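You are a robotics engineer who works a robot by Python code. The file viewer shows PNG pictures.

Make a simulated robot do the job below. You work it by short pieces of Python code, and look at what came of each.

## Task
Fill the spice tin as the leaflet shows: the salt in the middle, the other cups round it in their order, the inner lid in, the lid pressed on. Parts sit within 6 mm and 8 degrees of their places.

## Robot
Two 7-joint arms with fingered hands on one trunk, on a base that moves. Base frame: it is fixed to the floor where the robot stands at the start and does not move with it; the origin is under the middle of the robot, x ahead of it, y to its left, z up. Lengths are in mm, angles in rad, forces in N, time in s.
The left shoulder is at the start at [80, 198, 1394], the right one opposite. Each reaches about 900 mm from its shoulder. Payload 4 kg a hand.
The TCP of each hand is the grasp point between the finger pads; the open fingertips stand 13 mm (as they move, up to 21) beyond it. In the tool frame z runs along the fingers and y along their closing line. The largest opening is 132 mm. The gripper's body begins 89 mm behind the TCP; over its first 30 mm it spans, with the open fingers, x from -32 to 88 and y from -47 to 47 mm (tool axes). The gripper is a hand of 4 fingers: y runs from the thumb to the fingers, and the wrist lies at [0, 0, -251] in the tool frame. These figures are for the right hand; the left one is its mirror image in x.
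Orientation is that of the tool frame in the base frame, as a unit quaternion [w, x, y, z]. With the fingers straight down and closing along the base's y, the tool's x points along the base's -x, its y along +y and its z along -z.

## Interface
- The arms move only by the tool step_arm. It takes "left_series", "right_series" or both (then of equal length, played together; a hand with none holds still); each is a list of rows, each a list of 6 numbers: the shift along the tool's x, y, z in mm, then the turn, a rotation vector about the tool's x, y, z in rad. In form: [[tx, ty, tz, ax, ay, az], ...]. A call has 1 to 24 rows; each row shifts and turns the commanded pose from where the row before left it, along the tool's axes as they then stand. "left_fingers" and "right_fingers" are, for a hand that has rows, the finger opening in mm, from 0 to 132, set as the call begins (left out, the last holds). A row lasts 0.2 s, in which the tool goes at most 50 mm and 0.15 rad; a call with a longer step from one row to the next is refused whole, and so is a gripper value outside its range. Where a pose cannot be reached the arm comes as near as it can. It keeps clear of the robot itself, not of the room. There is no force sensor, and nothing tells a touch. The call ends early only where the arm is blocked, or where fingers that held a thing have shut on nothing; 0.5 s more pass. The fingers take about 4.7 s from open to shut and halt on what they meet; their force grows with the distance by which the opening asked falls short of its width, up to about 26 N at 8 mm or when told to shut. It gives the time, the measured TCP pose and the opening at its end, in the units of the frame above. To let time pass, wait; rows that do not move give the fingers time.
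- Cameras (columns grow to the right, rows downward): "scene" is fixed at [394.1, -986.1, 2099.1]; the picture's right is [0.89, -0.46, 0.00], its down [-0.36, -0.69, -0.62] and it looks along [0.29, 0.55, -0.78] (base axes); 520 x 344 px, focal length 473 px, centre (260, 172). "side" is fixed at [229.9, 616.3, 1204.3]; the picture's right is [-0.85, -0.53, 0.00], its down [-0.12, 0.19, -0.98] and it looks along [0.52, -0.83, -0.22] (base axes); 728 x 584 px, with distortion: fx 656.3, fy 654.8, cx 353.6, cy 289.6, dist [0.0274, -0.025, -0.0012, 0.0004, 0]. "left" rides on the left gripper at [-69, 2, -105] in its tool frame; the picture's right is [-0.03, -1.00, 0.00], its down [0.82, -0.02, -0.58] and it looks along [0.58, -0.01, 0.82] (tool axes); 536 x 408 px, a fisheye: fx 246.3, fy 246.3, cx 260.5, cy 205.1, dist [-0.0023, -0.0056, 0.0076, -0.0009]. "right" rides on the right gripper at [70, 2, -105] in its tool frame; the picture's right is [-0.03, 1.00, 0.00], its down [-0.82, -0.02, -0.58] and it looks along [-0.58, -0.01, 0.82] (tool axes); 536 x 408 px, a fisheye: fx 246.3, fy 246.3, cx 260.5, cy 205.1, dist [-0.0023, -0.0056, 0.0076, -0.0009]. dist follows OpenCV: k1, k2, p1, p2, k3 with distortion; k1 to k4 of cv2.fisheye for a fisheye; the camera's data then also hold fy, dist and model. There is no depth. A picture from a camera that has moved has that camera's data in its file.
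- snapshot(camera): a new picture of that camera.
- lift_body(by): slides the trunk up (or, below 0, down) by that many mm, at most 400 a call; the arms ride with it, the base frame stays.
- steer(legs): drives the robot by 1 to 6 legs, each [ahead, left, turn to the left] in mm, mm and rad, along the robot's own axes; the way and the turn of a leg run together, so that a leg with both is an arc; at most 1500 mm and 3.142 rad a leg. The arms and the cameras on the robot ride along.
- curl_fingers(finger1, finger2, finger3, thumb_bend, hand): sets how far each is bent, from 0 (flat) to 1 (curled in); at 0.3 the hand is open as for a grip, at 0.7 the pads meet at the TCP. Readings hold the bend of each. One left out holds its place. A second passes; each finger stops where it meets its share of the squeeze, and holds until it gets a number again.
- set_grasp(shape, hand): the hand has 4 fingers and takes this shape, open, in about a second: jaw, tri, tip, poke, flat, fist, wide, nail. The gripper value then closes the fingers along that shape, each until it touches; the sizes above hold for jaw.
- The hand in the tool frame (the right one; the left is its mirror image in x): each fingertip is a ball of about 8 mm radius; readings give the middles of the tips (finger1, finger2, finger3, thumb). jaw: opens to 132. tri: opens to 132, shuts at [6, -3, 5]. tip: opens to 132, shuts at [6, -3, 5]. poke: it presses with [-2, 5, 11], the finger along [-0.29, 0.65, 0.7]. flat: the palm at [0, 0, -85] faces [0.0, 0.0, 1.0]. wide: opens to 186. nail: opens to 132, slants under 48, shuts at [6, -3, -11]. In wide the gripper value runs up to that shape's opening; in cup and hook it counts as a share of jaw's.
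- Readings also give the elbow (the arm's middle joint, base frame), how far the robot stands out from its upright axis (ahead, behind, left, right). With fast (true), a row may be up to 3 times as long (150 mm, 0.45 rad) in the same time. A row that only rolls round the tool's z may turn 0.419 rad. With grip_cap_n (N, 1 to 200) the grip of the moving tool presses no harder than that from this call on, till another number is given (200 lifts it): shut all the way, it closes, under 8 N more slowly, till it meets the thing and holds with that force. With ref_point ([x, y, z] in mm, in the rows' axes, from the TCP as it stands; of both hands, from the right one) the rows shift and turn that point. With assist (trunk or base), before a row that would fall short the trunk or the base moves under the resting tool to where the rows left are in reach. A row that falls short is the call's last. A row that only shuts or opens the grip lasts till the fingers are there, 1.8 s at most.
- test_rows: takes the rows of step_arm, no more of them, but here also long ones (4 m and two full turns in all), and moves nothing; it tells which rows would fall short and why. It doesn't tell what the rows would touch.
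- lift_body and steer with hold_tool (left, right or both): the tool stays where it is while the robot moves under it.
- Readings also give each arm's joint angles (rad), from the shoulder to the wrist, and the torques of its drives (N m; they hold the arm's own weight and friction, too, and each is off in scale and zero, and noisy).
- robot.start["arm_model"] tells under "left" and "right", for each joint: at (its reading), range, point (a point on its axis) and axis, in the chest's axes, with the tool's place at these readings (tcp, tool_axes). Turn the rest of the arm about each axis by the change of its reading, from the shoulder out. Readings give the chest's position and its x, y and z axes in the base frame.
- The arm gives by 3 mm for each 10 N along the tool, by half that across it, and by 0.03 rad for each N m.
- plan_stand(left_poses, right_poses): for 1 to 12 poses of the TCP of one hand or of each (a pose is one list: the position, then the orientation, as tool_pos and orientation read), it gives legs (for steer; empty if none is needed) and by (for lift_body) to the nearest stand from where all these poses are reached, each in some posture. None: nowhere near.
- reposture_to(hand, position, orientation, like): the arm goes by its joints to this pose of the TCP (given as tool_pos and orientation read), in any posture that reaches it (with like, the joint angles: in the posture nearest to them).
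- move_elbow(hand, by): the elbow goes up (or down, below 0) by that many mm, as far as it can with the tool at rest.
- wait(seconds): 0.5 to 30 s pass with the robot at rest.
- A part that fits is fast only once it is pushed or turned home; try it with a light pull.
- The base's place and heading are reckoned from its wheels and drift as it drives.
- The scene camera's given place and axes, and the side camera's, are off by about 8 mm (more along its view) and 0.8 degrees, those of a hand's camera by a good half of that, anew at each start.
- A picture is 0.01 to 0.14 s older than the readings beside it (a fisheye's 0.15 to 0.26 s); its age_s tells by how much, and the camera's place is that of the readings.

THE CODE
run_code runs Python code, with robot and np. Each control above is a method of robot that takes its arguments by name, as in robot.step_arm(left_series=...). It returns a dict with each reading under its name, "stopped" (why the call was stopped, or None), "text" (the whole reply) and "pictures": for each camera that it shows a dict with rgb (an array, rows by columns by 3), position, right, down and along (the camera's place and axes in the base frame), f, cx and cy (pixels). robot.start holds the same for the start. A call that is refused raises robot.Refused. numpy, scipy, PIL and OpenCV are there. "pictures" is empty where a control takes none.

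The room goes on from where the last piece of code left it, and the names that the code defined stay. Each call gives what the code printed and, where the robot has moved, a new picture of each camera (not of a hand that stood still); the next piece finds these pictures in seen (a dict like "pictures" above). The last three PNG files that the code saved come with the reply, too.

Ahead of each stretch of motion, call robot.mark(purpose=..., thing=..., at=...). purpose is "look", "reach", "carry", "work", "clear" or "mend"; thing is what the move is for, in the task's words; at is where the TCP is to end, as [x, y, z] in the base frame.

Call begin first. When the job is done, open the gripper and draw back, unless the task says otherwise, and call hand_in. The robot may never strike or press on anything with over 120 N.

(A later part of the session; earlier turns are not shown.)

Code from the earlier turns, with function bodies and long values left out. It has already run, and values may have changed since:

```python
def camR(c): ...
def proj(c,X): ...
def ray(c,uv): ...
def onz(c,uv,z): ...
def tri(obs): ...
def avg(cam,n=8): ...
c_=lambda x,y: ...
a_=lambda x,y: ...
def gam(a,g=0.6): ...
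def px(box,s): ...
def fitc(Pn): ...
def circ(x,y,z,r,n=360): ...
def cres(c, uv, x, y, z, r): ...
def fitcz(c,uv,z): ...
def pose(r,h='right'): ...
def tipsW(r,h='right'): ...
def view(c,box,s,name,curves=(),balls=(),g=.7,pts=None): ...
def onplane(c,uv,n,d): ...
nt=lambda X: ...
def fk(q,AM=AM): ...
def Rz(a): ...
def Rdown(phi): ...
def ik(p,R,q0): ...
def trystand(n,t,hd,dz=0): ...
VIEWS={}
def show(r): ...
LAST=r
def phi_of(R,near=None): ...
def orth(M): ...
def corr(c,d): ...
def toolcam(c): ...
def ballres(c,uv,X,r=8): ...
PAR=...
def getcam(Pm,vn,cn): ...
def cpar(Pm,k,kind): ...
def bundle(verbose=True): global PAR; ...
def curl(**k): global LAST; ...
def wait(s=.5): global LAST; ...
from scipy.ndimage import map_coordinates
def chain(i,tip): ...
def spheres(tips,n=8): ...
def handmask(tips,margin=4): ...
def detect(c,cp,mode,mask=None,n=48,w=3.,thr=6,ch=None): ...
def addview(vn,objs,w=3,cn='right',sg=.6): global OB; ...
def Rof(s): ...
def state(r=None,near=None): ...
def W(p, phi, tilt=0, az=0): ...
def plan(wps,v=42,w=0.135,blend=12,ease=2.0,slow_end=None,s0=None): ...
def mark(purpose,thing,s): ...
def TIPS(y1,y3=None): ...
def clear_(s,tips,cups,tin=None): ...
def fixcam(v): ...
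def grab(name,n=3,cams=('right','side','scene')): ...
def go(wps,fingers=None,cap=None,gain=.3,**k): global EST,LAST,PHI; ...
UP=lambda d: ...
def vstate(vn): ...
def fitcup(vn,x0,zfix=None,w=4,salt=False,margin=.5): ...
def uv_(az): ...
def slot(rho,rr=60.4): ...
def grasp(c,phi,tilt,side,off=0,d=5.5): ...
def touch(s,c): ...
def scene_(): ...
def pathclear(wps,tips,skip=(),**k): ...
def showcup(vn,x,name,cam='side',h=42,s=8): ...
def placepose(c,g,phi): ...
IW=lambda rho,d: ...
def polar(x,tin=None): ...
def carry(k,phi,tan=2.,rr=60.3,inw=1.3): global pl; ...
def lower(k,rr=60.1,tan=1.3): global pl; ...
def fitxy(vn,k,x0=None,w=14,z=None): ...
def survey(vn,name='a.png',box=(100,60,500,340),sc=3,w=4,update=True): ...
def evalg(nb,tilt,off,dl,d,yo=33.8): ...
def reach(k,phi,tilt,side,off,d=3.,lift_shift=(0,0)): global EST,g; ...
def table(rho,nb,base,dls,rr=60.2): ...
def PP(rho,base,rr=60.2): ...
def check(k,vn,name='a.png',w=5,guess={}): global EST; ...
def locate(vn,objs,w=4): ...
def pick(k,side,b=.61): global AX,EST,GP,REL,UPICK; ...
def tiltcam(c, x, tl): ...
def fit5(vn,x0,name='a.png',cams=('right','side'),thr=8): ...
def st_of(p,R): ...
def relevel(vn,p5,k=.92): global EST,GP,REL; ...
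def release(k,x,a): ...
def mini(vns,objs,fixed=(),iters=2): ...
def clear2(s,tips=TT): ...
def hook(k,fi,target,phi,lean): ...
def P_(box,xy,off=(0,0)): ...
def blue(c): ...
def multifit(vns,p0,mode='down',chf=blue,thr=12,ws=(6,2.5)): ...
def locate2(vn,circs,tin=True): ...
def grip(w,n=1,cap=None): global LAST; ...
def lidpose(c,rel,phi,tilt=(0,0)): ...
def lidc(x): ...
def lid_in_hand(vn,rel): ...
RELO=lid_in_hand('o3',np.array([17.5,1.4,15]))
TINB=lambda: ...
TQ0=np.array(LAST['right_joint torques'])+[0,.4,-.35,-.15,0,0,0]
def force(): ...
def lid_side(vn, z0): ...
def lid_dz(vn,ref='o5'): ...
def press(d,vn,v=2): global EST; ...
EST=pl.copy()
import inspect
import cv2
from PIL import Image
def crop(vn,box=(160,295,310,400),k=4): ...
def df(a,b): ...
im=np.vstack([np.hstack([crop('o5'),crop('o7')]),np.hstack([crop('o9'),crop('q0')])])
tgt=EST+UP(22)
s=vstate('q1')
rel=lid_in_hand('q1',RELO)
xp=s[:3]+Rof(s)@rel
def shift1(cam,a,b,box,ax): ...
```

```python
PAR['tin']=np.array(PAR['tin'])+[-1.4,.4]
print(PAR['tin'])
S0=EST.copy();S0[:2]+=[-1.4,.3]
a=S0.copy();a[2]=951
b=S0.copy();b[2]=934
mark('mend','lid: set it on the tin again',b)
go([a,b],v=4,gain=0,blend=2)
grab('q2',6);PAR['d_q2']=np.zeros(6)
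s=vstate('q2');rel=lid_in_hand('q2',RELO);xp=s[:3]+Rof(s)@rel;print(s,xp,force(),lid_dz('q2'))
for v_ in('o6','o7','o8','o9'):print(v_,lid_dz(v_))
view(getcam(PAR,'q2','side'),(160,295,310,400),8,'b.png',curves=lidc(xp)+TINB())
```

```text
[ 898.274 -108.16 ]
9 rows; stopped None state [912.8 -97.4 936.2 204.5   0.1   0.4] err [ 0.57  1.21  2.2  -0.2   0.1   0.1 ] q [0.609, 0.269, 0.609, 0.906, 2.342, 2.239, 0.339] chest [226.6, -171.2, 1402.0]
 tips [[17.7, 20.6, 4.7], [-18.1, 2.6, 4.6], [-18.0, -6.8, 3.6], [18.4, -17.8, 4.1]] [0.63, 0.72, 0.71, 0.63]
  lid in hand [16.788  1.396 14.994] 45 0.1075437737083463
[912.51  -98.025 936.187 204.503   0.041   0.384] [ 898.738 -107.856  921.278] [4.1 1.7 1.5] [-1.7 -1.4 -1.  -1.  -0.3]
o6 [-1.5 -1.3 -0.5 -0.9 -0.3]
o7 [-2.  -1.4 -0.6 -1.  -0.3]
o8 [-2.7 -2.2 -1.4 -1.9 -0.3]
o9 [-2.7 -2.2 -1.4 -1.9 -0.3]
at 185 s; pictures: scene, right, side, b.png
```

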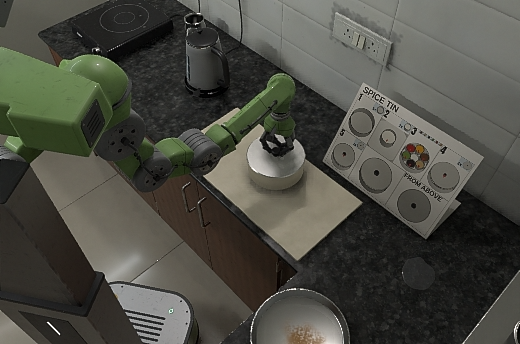

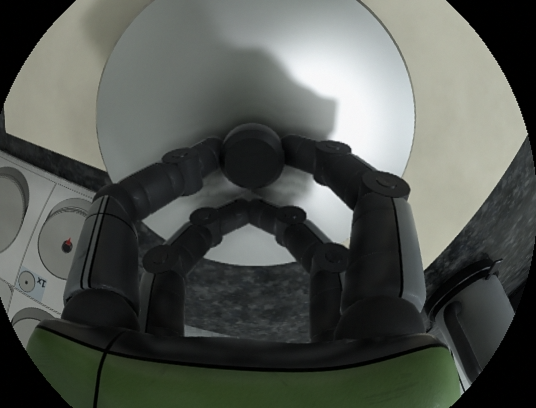

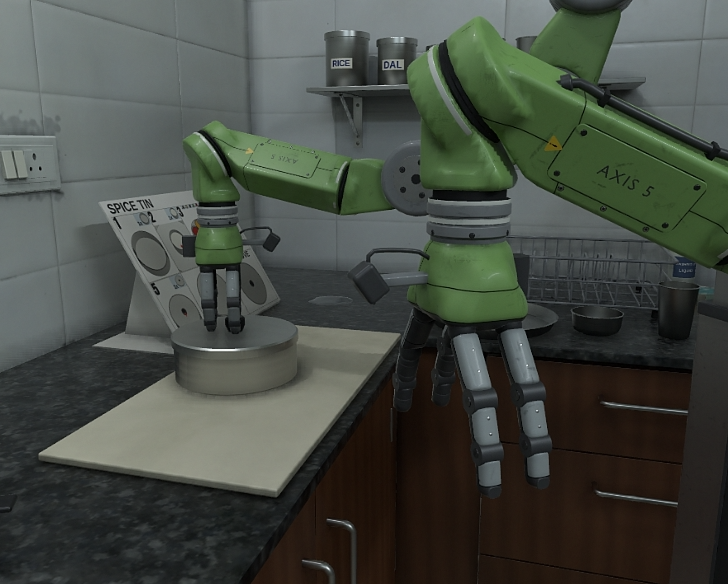

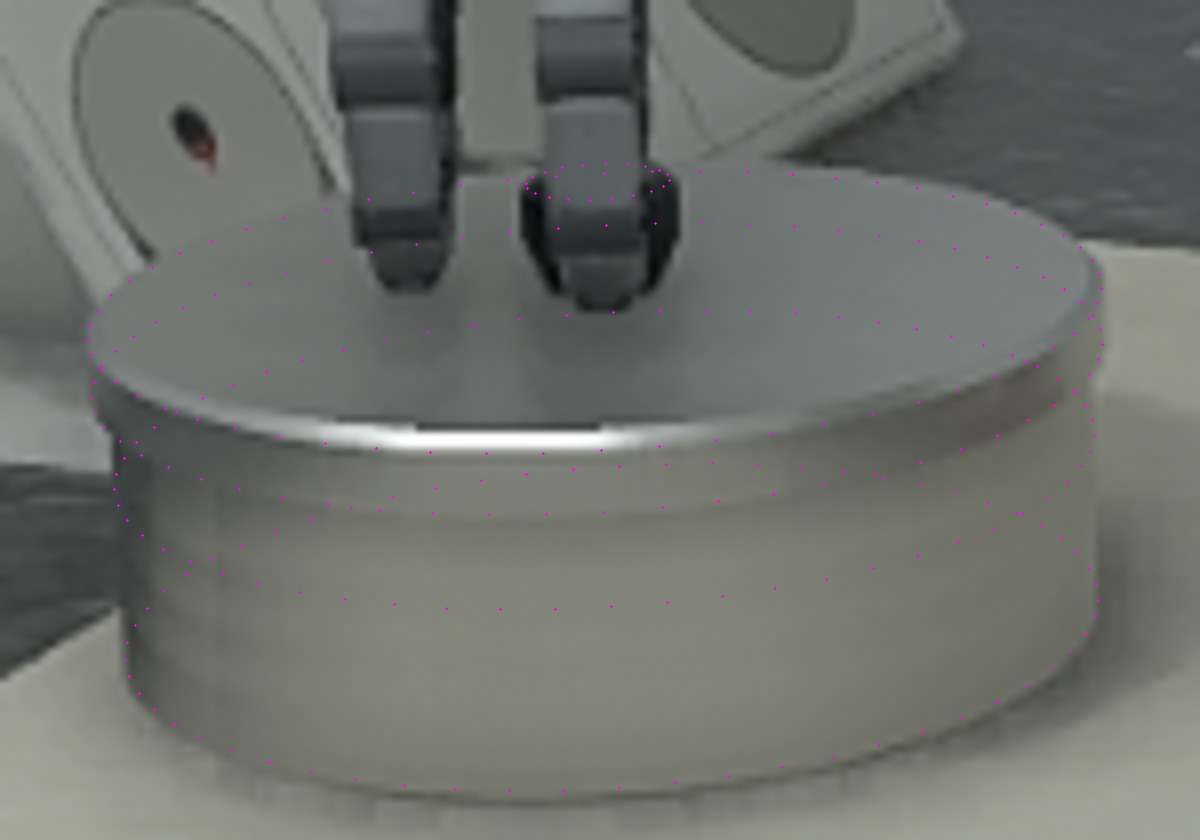

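```python
mark('work','lid: press it home',EST+UP(-1))
press(23,'q3',v=4)
view(getcam(PAR,'q3','side'),(160,295,310,400),8,'b.png')
```

```text
8 rows; stopped None state [912.9 -97.3 933.  204.4   0.   -0.4] err [ 0.67  1.31 22.   -0.31  0.01 -0.66] q [0.609, 0.3, 0.569, 0.894, 2.368, 2.194, 0.37] chest [218.3, -174.2, 1401.4]
 tips [[17.9, 20.4, 3.9], [-18.1, 2.6, 4.6], [-18.0, -6.8, 3.6], [18.4, -17.8, 4.1]] [0.63, 0.72, 0.71, 0.62]
[913.0, -97.2, 933.0]  tips [[17.9, 20.4, 3.9], [-18.1, 2.6, 4.6], [-18.0, -6.8, 3.6], [18.4, -17.8, 4.1]] [0.63, 0.72, 0.71, 0.62] 17.9 187.1
  lid in hand [16.899  1.053 13.993] 44 0.1546123781364654
cmd z 911.0 lid [ 899.163 -107.335  919.032] force [33.1 34.7 32.5] dz [-3.  -2.7 -2.  -2.  -0.4]
at 187 s; pictures: scene, left, side, b.png
```

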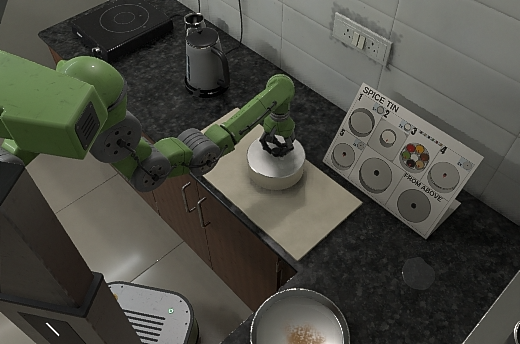

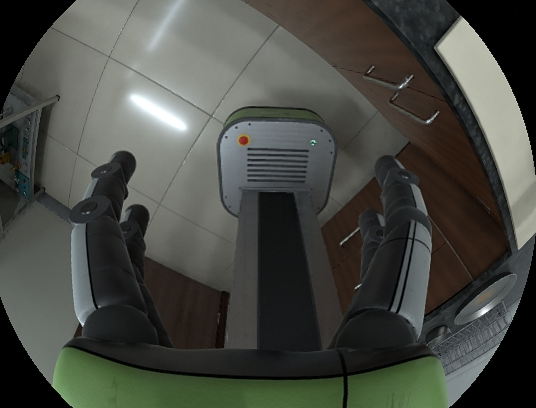

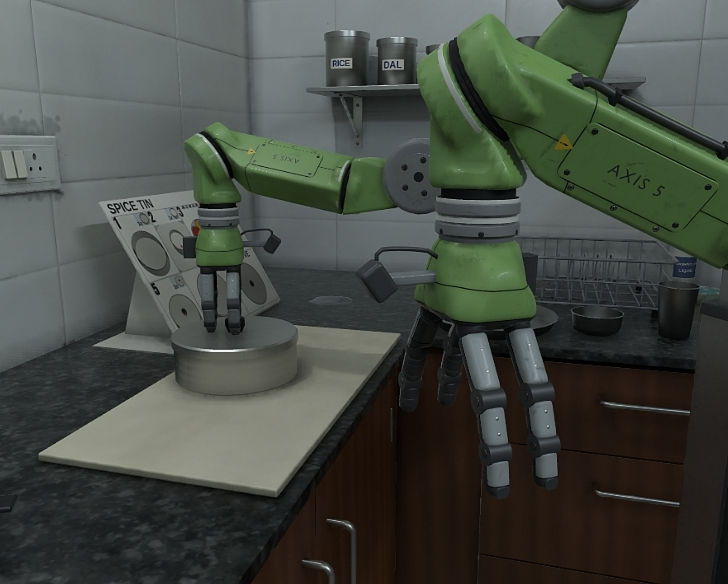

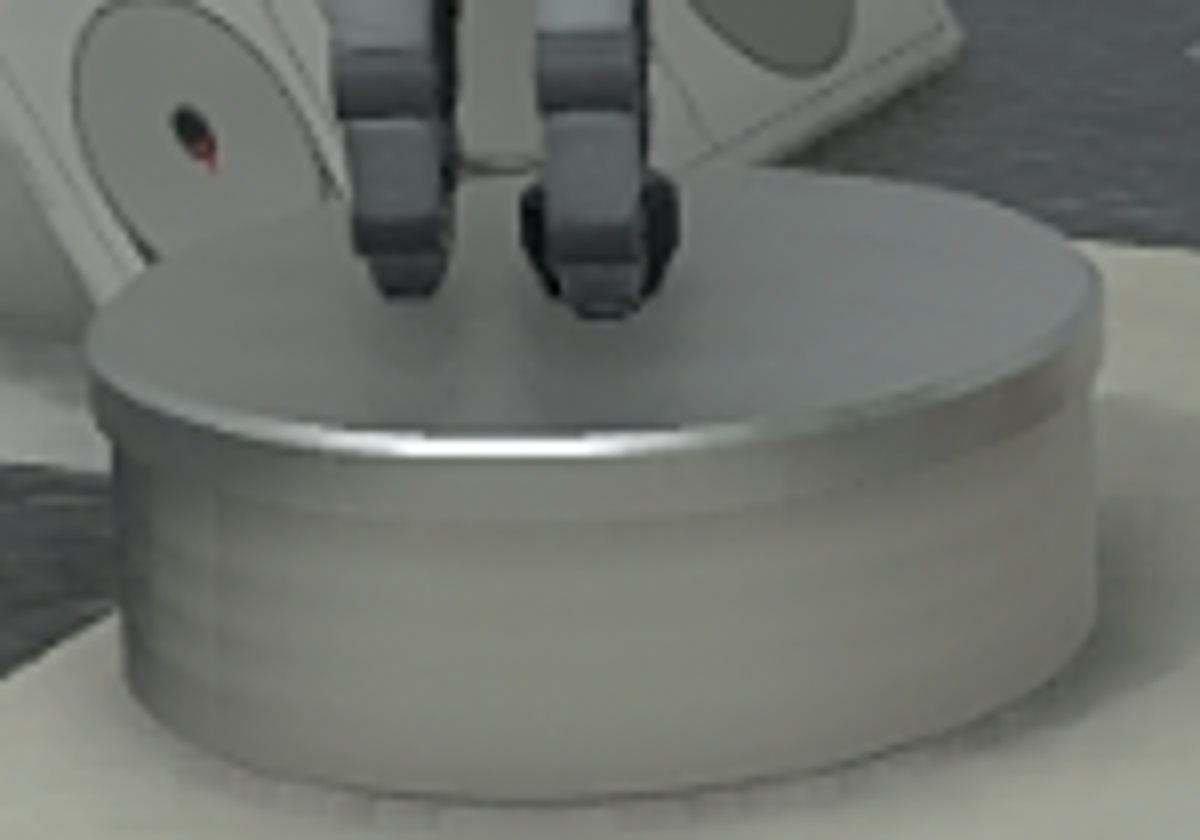

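```python
mark('work','lid: ease off and check with a light pull',EST+UP(23))
press(-20,'q4',v=4)
print(LAST['right_tool_pos'],LAST['chest position'],LAST['robot x, y, heading'])
```

```text
7 rows; stopped None state [913.2 -97.3 933.4 204.5  -0.    0.4] err [ 0.97  1.31  2.4  -0.2  -0.01  0.06] q [0.609, 0.278, 0.595, 0.904, 2.349, 2.227, 0.347] chest [226.7, -171.2, 1401.1]
 tips [[17.9, 20.4, 3.9], [-17.6, 3.0, 3.6], [-18.0, -6.8, 3.6], [18.4, -17.8, 4.1]] [0.63, 0.72, 0.71, 0.62]
[913.2, -97.3, 933.4]  tips [[17.9, 20.4, 3.9], [-17.6, 3.0, 3.6], [-18.0, -6.8, 3.6], [18.4, -17.8, 4.1]] [0.63, 0.72, 0.71, 0.62] 17.4 189.1
  lid in hand [16.896  1.229 14.479] 45 0.1239038470108944
cmd z 931.0 lid [ 899.462 -107.621  919.368] force [6.8 6.1 5.5] dz [-2.9 -2.7 -2.  -2.  -0.4]
[913.2, -97.3, 933.4] [226.9, -171.0, 1401.3] [227.5, -176.3, 0.889]
at 189 s; pictures: scene, left, side
```

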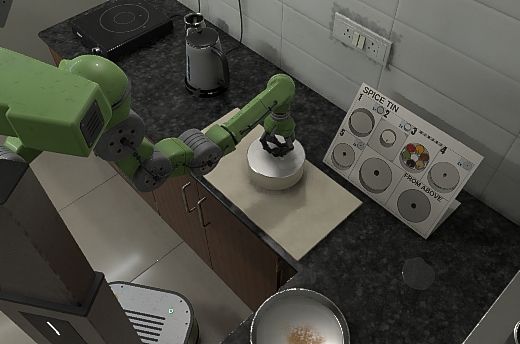

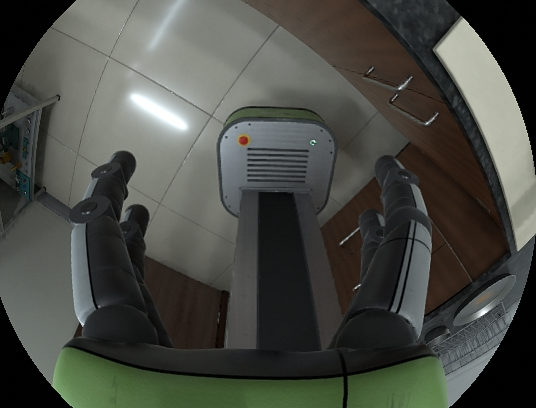

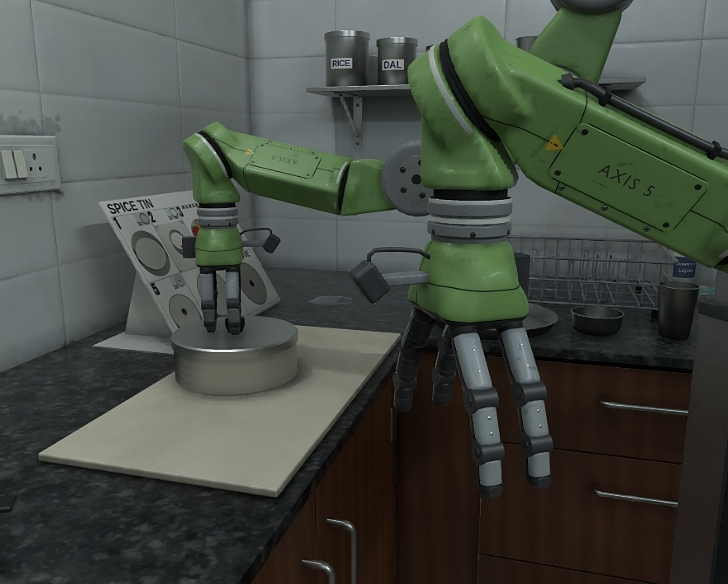

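```python
press(-4.2,'q5',v=2)
print(LAST['right_tool_pos'],LAST['chest position'])
for b in('q2','q3','q4','q5'):
    print(b,'left',shift1('side','q1',b,(171,356,180,380),1),'right',shift1('side','q1',b,(293,345,301,368),1),'bottom',shift1('side','q1',b,(205,390,250,398),0))
```

```text
4 rows; stopped None state [913.  -97.9 933.6 204.5  -0.1   0.5] err [ 0.77  0.71 -1.6  -0.2  -0.05  0.17] q [0.611, 0.267, 0.606, 0.911, 2.342, 2.239, 0.339] chest [228.4, -171.5, 1401.5]
 tips [[17.8, 21.4, 4.0], [-17.6, 3.0, 3.6], [-18.0, -6.8, 3.6], [18.4, -17.8, 4.1]] [0.63, 0.72, 0.71, 0.62]
[912.8, -98.0, 933.6]  tips [[17.8, 21.4, 4.0], [-17.6, 3.0, 3.6], [-18.0, -6.8, 3.6], [18.4, -17.8, 4.1]] [0.63, 0.72, 0.71, 0.62] 17.2 190.5
  lid in hand [16.761  1.147 14.782] 45 0.11862913436732132
cmd z 935.2 lid [ 899.368 -108.178  919.482] force [4.3 2.7 2.9] dz [-2.8 -2.7 -2.2 -2.  -0.4]
[912.8, -98.0, 933.6] [228.3, -171.4, 1401.6]
q2 left (np.float64(0.05), np.float64(0.99)) right (np.float64(0.05), np.float64(0.97)) bottom (np.float64(-0.0), np.float64(1.0))
q3 left (np.float64(-0.05), np.float64(0.99)) right (np.float64(-0.0), np.float64(0.95)) bottom (np.float64(0.05), np.float64(0.99))
q4 left (np.float64(-0.05), np.float64(0.98)) right (np.float64(-0.0), np.float64(0.94)) bottom (np.float64(0.05), np.float64(0.99))
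q5 left (np.float64(0.15), np.float64(0.99)) right (np.float64(0.25), np.float64(0.95)) bottom (np.float64(0.15), np.float64(0.97))
at 191 s; pictures: scene, side
```

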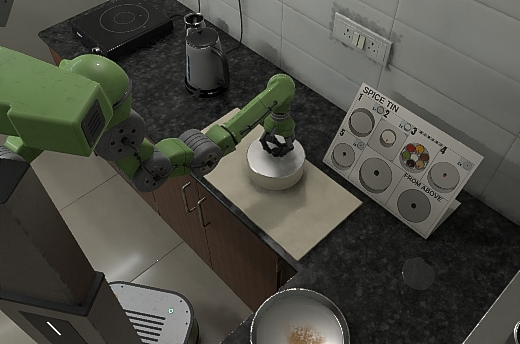

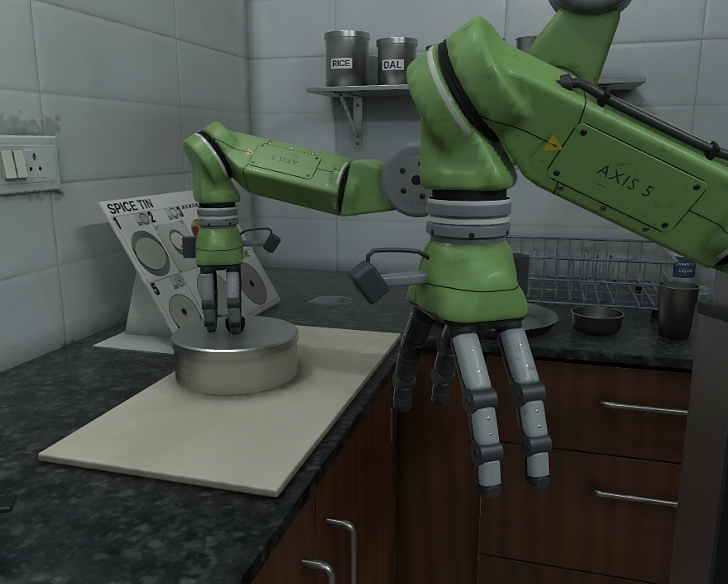

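```python
def F3(vn):
    r=VIEWS[vn]['r'];q=np.array(r['right_joint angles']);p=fk(q)[0]
    J=np.array([(fk(q+1e-4*np.eye(7)[i])[0]-p)/1e-4/1000 for i in range(7)])
    d=np.array(r['right_joint torques'])-TQ0
    w=1/np.array([.4,.6,.5,.3,.08,.12,.05])
    F=np.linalg.lstsq(J*w[:,None],d*w,rcond=None)[0]
    return F.round(1),(d-J@F).round(2),J
print(TQ0);print(F3('q5')[2].round(3))
for vn in['o4','o5','o6','o7','o8','o9','q0','q1','q2','q3','q4','q5']:
    print(vn,*F3(vn)[:2],VIEWS[vn]['r']['chest position'],VIEWS[vn]['r']['right_joint torques'])
```

```text
[-0.25 16.5  12.37  6.34  0.03  0.03  0.1 ]
[[-0.287 -0.411 -0.   ]
 [ 0.38  -0.266  0.502]
 [ 0.247 -0.173  0.457]
 [ 0.182 -0.127  0.305]
 [ 0.141  0.201  0.   ]
 [-0.034  0.215  0.001]
 [-0.    -0.    -0.   ]]
o4 [-0.1  0.1  0.3] [-0.01 -0.5   0.24  0.08  0.   -0.02 -0.  ] [228.0, -171.6, 1401.1] [-0.25, 16.1, 12.72, 6.49, 0.03, 0.03, 0.1]
o5 [-0.7  0.8  0.1] [ 0.08 -0.33  0.1   0.08  0.01 -0.01  0.02] [228.3, -171.6, 1401.1] [-0.3, 15.71, 12.18, 6.21, 0.1, 0.22, 0.12]
o6 [ 0.1  1.1 -5.3] [ 0.03 -0.31  0.04  0.1   0.   -0.01  0.04] [227.7, -172.2, 1400.3] [-0.69, 13.28, 9.83, 4.71, 0.26, 0.24, 0.14]
o7 [  3.    0.1 -13.8] [ 0.02 -0.62 -0.09  0.3   0.01 -0.01  0.06] [224.7, -171.3, 1402.3] [-1.13, 10.01, 6.68, 2.96, 0.47, -0.08, 0.16]
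o8 [  4.3   0.3 -18.9] [ 0.05 -0.41 -0.05  0.2   0.01 -0.01  0.03] [224.1, -172.5, 1400.8] [-1.54, 8.07, 4.67, 1.51, 0.68, -0.1, 0.13]
o9 [  5.9  -0.1 -27.8] [ 0.19 -0.34 -0.17  0.23  0.02 -0.01  0.04] [223.3, -172.0, 1400.8] [-1.74, 4.35, 0.96, -0.82, 0.85, -0.24, 0.14]
q0 [ 0.5 -0.3 -0.6] [ 0.15  0.23 -0.01 -0.09  0.01  0.01  0.02] [226.3, -170.9, 1402.0] [-0.14, 16.7, 12.26, 6.2, 0.06, -0.04, 0.12]
q1 [-0.6  0.3  0.8] [ 0.26 -0.76  0.23  0.19  0.03 -0.02 -0.03] [226.6, -170.9, 1402.0] [0.07, 15.84, 12.77, 6.63, 0.03, 0.08, 0.07]
q2 [-0.3  1.2 -1.6] [ 0.16 -0.81  0.21  0.22  0.02 -0.02  0.02] [226.6, -171.2, 1402.0] [-0.5, 14.45, 11.57, 5.87, 0.25, 0.28, 0.12]
q3 [  9.3  -0.5 -39.4] [ 0.34 -0.48 -0.25  0.34  0.03 -0.01  0.01] [218.3, -174.2, 1401.2] [-2.37, -0.32, -3.52, -3.62, 1.26, -0.46, 0.11]
q4 [ 1.1  0.8 -6.4] [ 0.08 -0.43 -0.01  0.18  0.01 -0.01  0.01] [226.9, -171.0, 1401.3] [-0.83, 13.05, 9.57, 4.66, 0.36, 0.16, 0.11]
q5 [-3.2  2.3 -0.2] [ 0.01 -0.23  0.06  0.06  0.   -0.01 -0.  ] [228.3, -171.4, 1401.6] [-0.23, 14.33, 11.14, 5.46, 0.03, 0.62, 0.1]
at 191 s; pictures: none, as the robot has not moved
```

```python
press(-1.3,'q6',v=2)
print(LAST['right_tool_pos'],LAST['chest position'],F3('q6')[:2])
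for b in('q5','q6'):
    print(b,'left',shift1('side','q1',b,(171,356,180,380),1),'right',shift1('side','q1',b,(293,345,301,368),1),'bottom',shift1('side','q1',b,(205,390,250,398),0))
```

```text
3 rows; stopped None state [912.  -96.5 934.8 204.5  -0.1   0.5] err [-0.23  2.11 -1.7  -0.2  -0.05  0.17] q [0.611, 0.264, 0.609, 0.915, 2.34, 2.244, 0.337] chest [228.5, -171.4, 1401.5]
 tips [[17.8, 21.4, 4.0], [-17.6, 3.0, 3.6], [-18.0, -6.8, 3.6], [18.4, -17.8, 4.1]] [0.63, 0.72, 0.71, 0.62]
[912.1, -96.6, 935.0]  tips [[17.8, 21.4, 4.0], [-17.6, 3.0, 3.6], [-18.0, -6.8, 3.6], [18.4, -17.8, 4.1]] [0.63, 0.72, 0.71, 0.63] 16.4 191.9
  lid in hand [16.814  1.377 15.374] 45 0.15039191544739655
cmd z 936.5 lid [ 898.153 -106.943  920.335] force [-3.3 -4.6 -5.3] dz [-2.8 -2.7 -2.5 -2.  -0.4]
[912.1, -96.6, 935.0] [228.3, -171.5, 1401.5] (array([-0.1, -0.5,  4.4]), array([ 0.01, -0.66,  0.05,  0.25,  0.01, -0.02,  0.02]))
q5 left (np.float64(0.15), np.float64(0.99)) right (np.float64(0.25), np.float64(0.95)) bottom (np.float64(0.15), np.float64(0.97))
q6 left (np.float64(0.45), np.float64(0.95)) right (np.float64(0.75), np.float64(0.89)) bottom (np.float64(0.3), np.float64(0.95))
at 192 s; pictures: scene, side
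```

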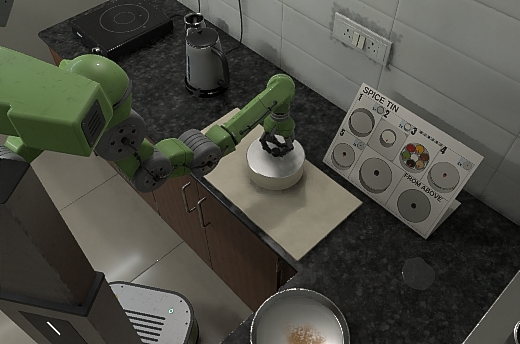

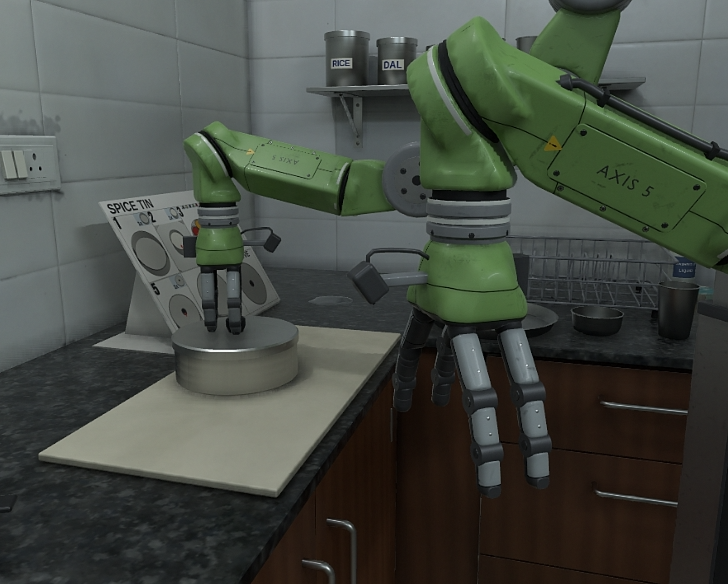

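```python
mark('clear','lid: let go of the knob',EST+UP(-2.5))
go([EST+UP(-2.5)],v=3,gain=0)
grip(52)
grab('q7',6);PAR['d_q7']=np.zeros(6);print(lid_dz('q7'),F3('q7')[0])
```

```text
3 rows; stopped None state [912.2 -96.6 934.9 204.5   0.    0.3] err [-0.03  2.01  0.9  -0.2   0.03 -0.05] q [0.611, 0.264, 0.607, 0.915, 2.344, 2.238, 0.34] chest [227.4, -172.1, 1400.8]
 tips [[17.8, 21.4, 4.0], [-17.6, 3.0, 3.6], [-18.0, -6.8, 3.6], [18.4, -17.8, 4.1]] [0.63, 0.72, 0.71, 0.63]
None [912.2, -96.8, 935.2]  tips [[17.9, 36.1, 5.4], [-18.0, 33.7, 5.1], [-17.3, -39.0, 5.1], [19.2, -34.1, 5.2]] [0.53, 0.55, 0.51, 0.54] 55.3 194.3 [-0.07, 14.57, 11.18, 5.53, -0.11, -0.01, 0.1]
[-2.8 -2.7 -2.5 -2.  -0.4] [-0.6 -0.2 -2.7]
at 194 s; pictures: scene, right, side
```

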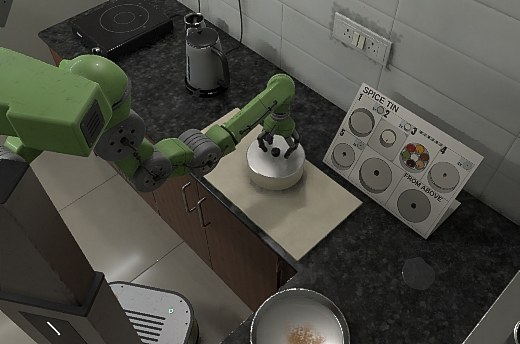

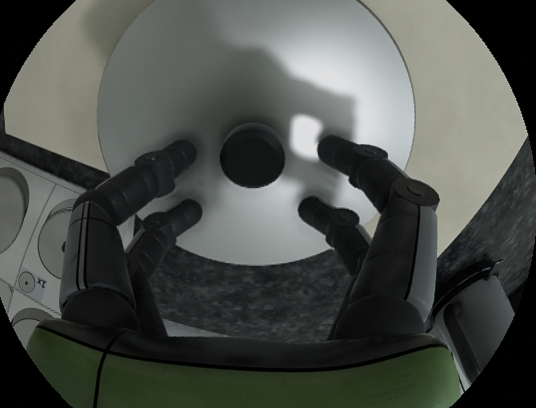

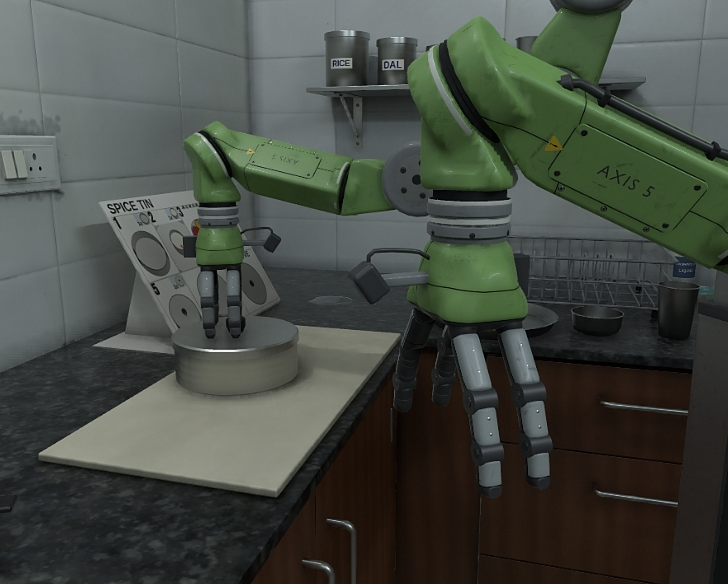

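```python
a=EST+UP(65);b=EST.copy();b[:3]=[800,-140,1060];b[4:]=0
mark('clear','spice tin: draw the hand back',b)
go([a,b],fingers=100,v=35,blend=15)
grab('q8',6);PAR['d_q8']=np.zeros(6);print(lid_dz('q8'))
view(getcam(PAR,'q8','side'),(160,295,310,400),8,'a.png')
view(getcam(PAR,'q8','scene'),(170,20,500,280),3,'c.png')
im=np.hstack([df('q7','q8'),df('q2','q8')]);Image.fromarray(im.astype(np.uint8)).save('b.png')
```

```text
8 rows; stopped None state [ 799.7 -138.3 1061.   204.5   -0.2    0.4] err [-0.3   1.7   1.   -0.2  -0.16  0.43] q [0.63, -0.433, 1.559, 0.925, 1.868, 2.841, -0.155] chest [227.5, -171.4, 1396.4]
 tips [[18.4, 57.6, 5.4], [-18.5, 58.6, 5.6], [-18.0, -58.6, 5.1], [19.4, -58.2, 4.4]] [0.4, 0.4, 0.4, 0.41]
[-2.8 -2.7 -2.5 -2.  -0.4]
at 197 s; pictures: scene, right, side, a.png, c.png, b.png
```

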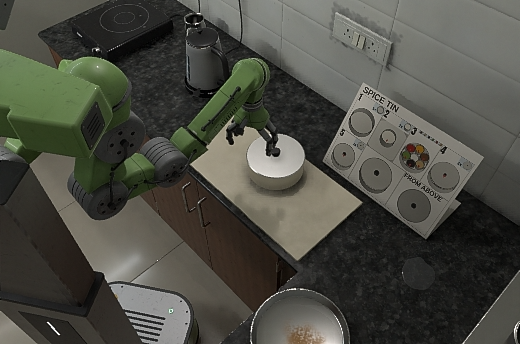

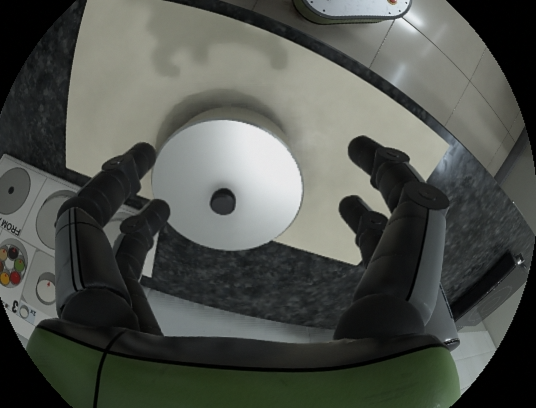

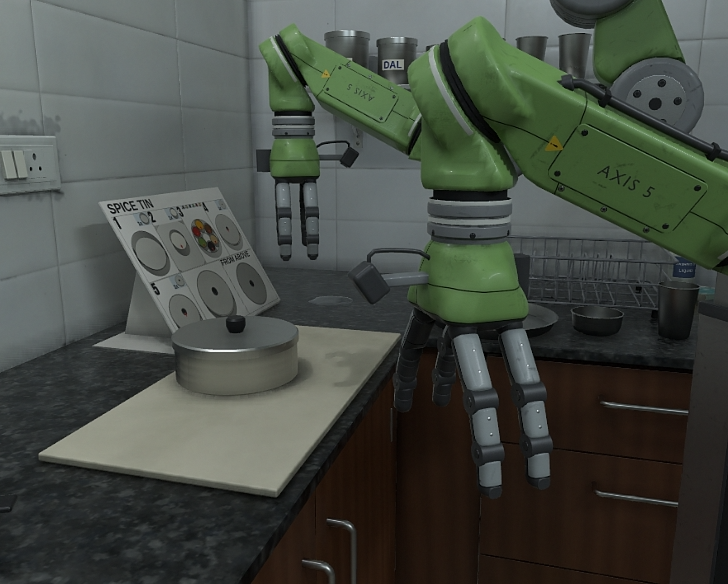

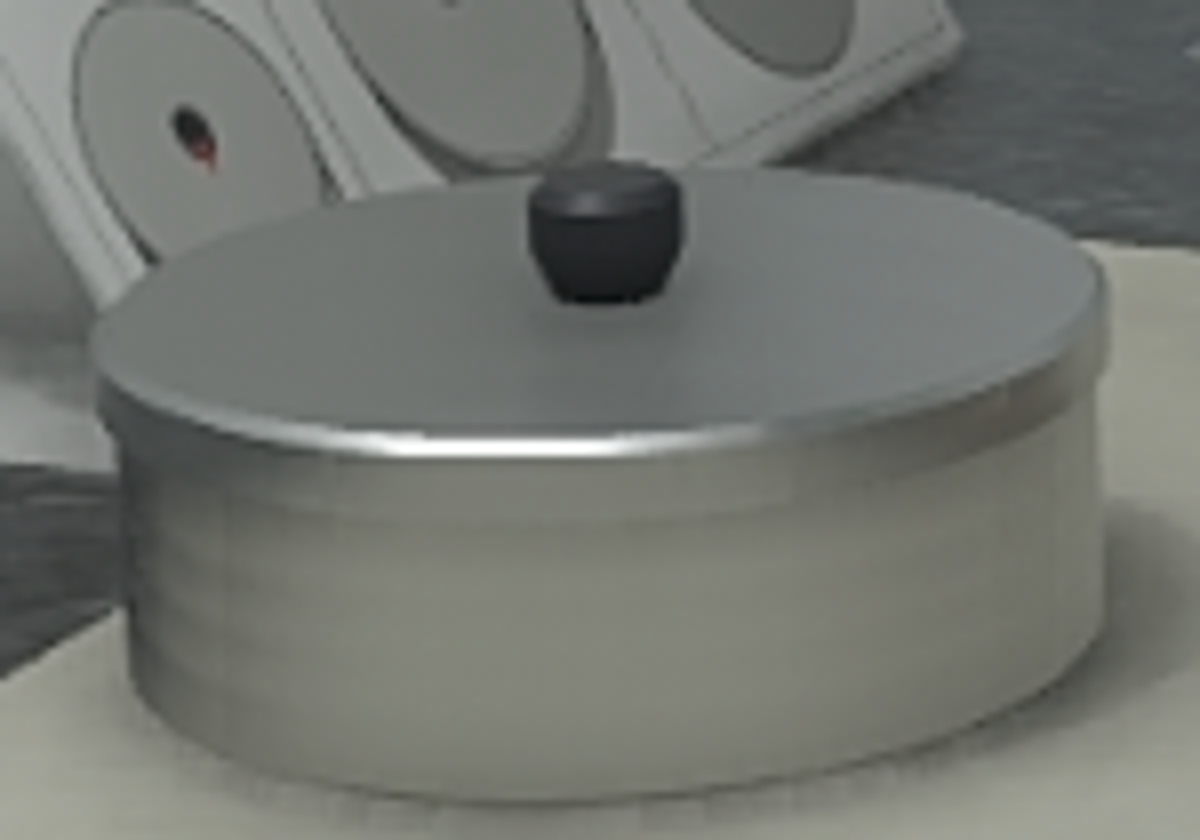

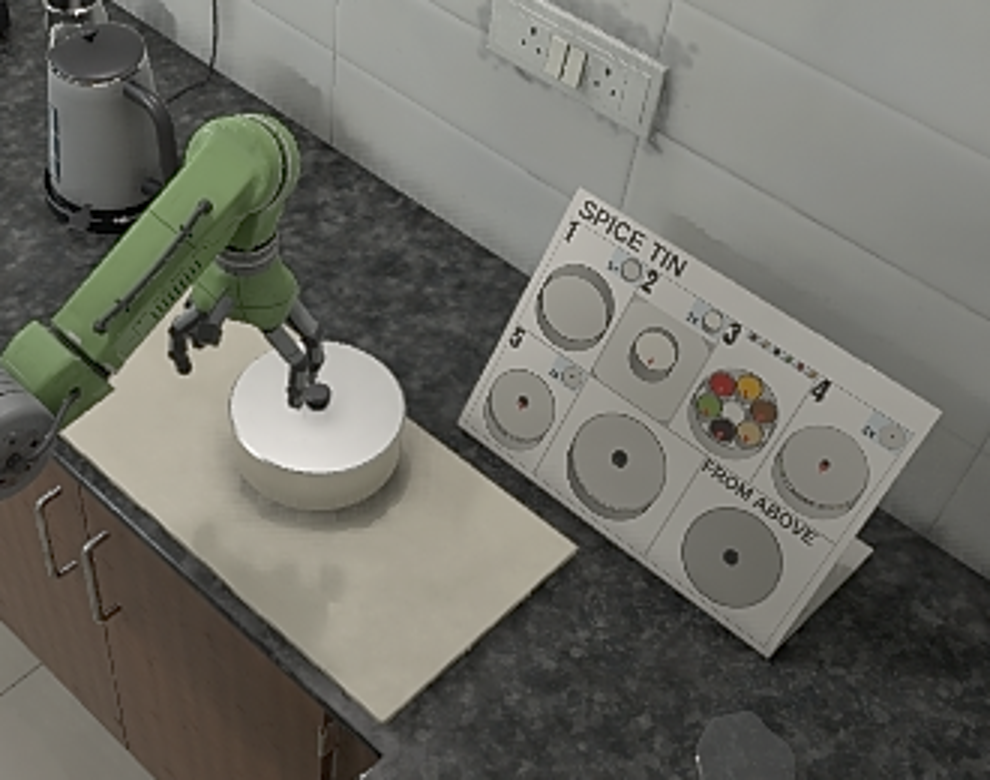

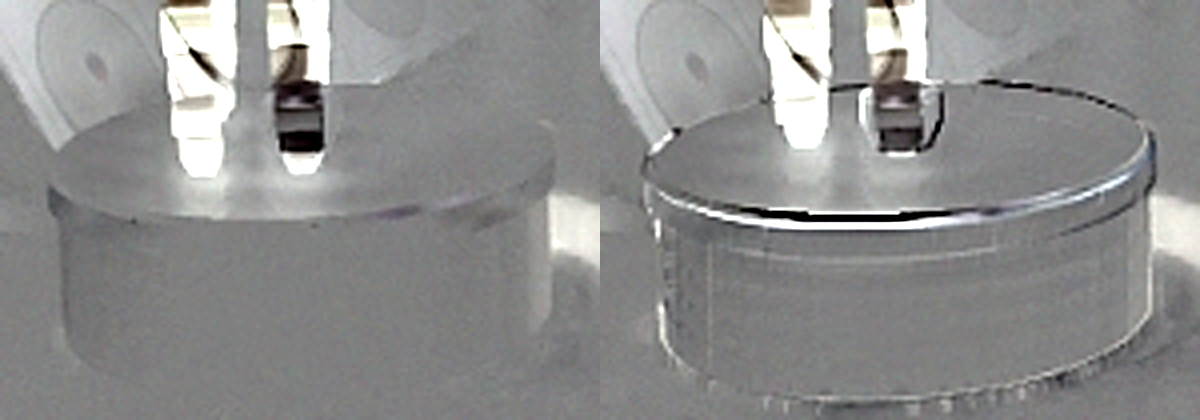

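Request:
hand_in()

```text
Handed in.
```

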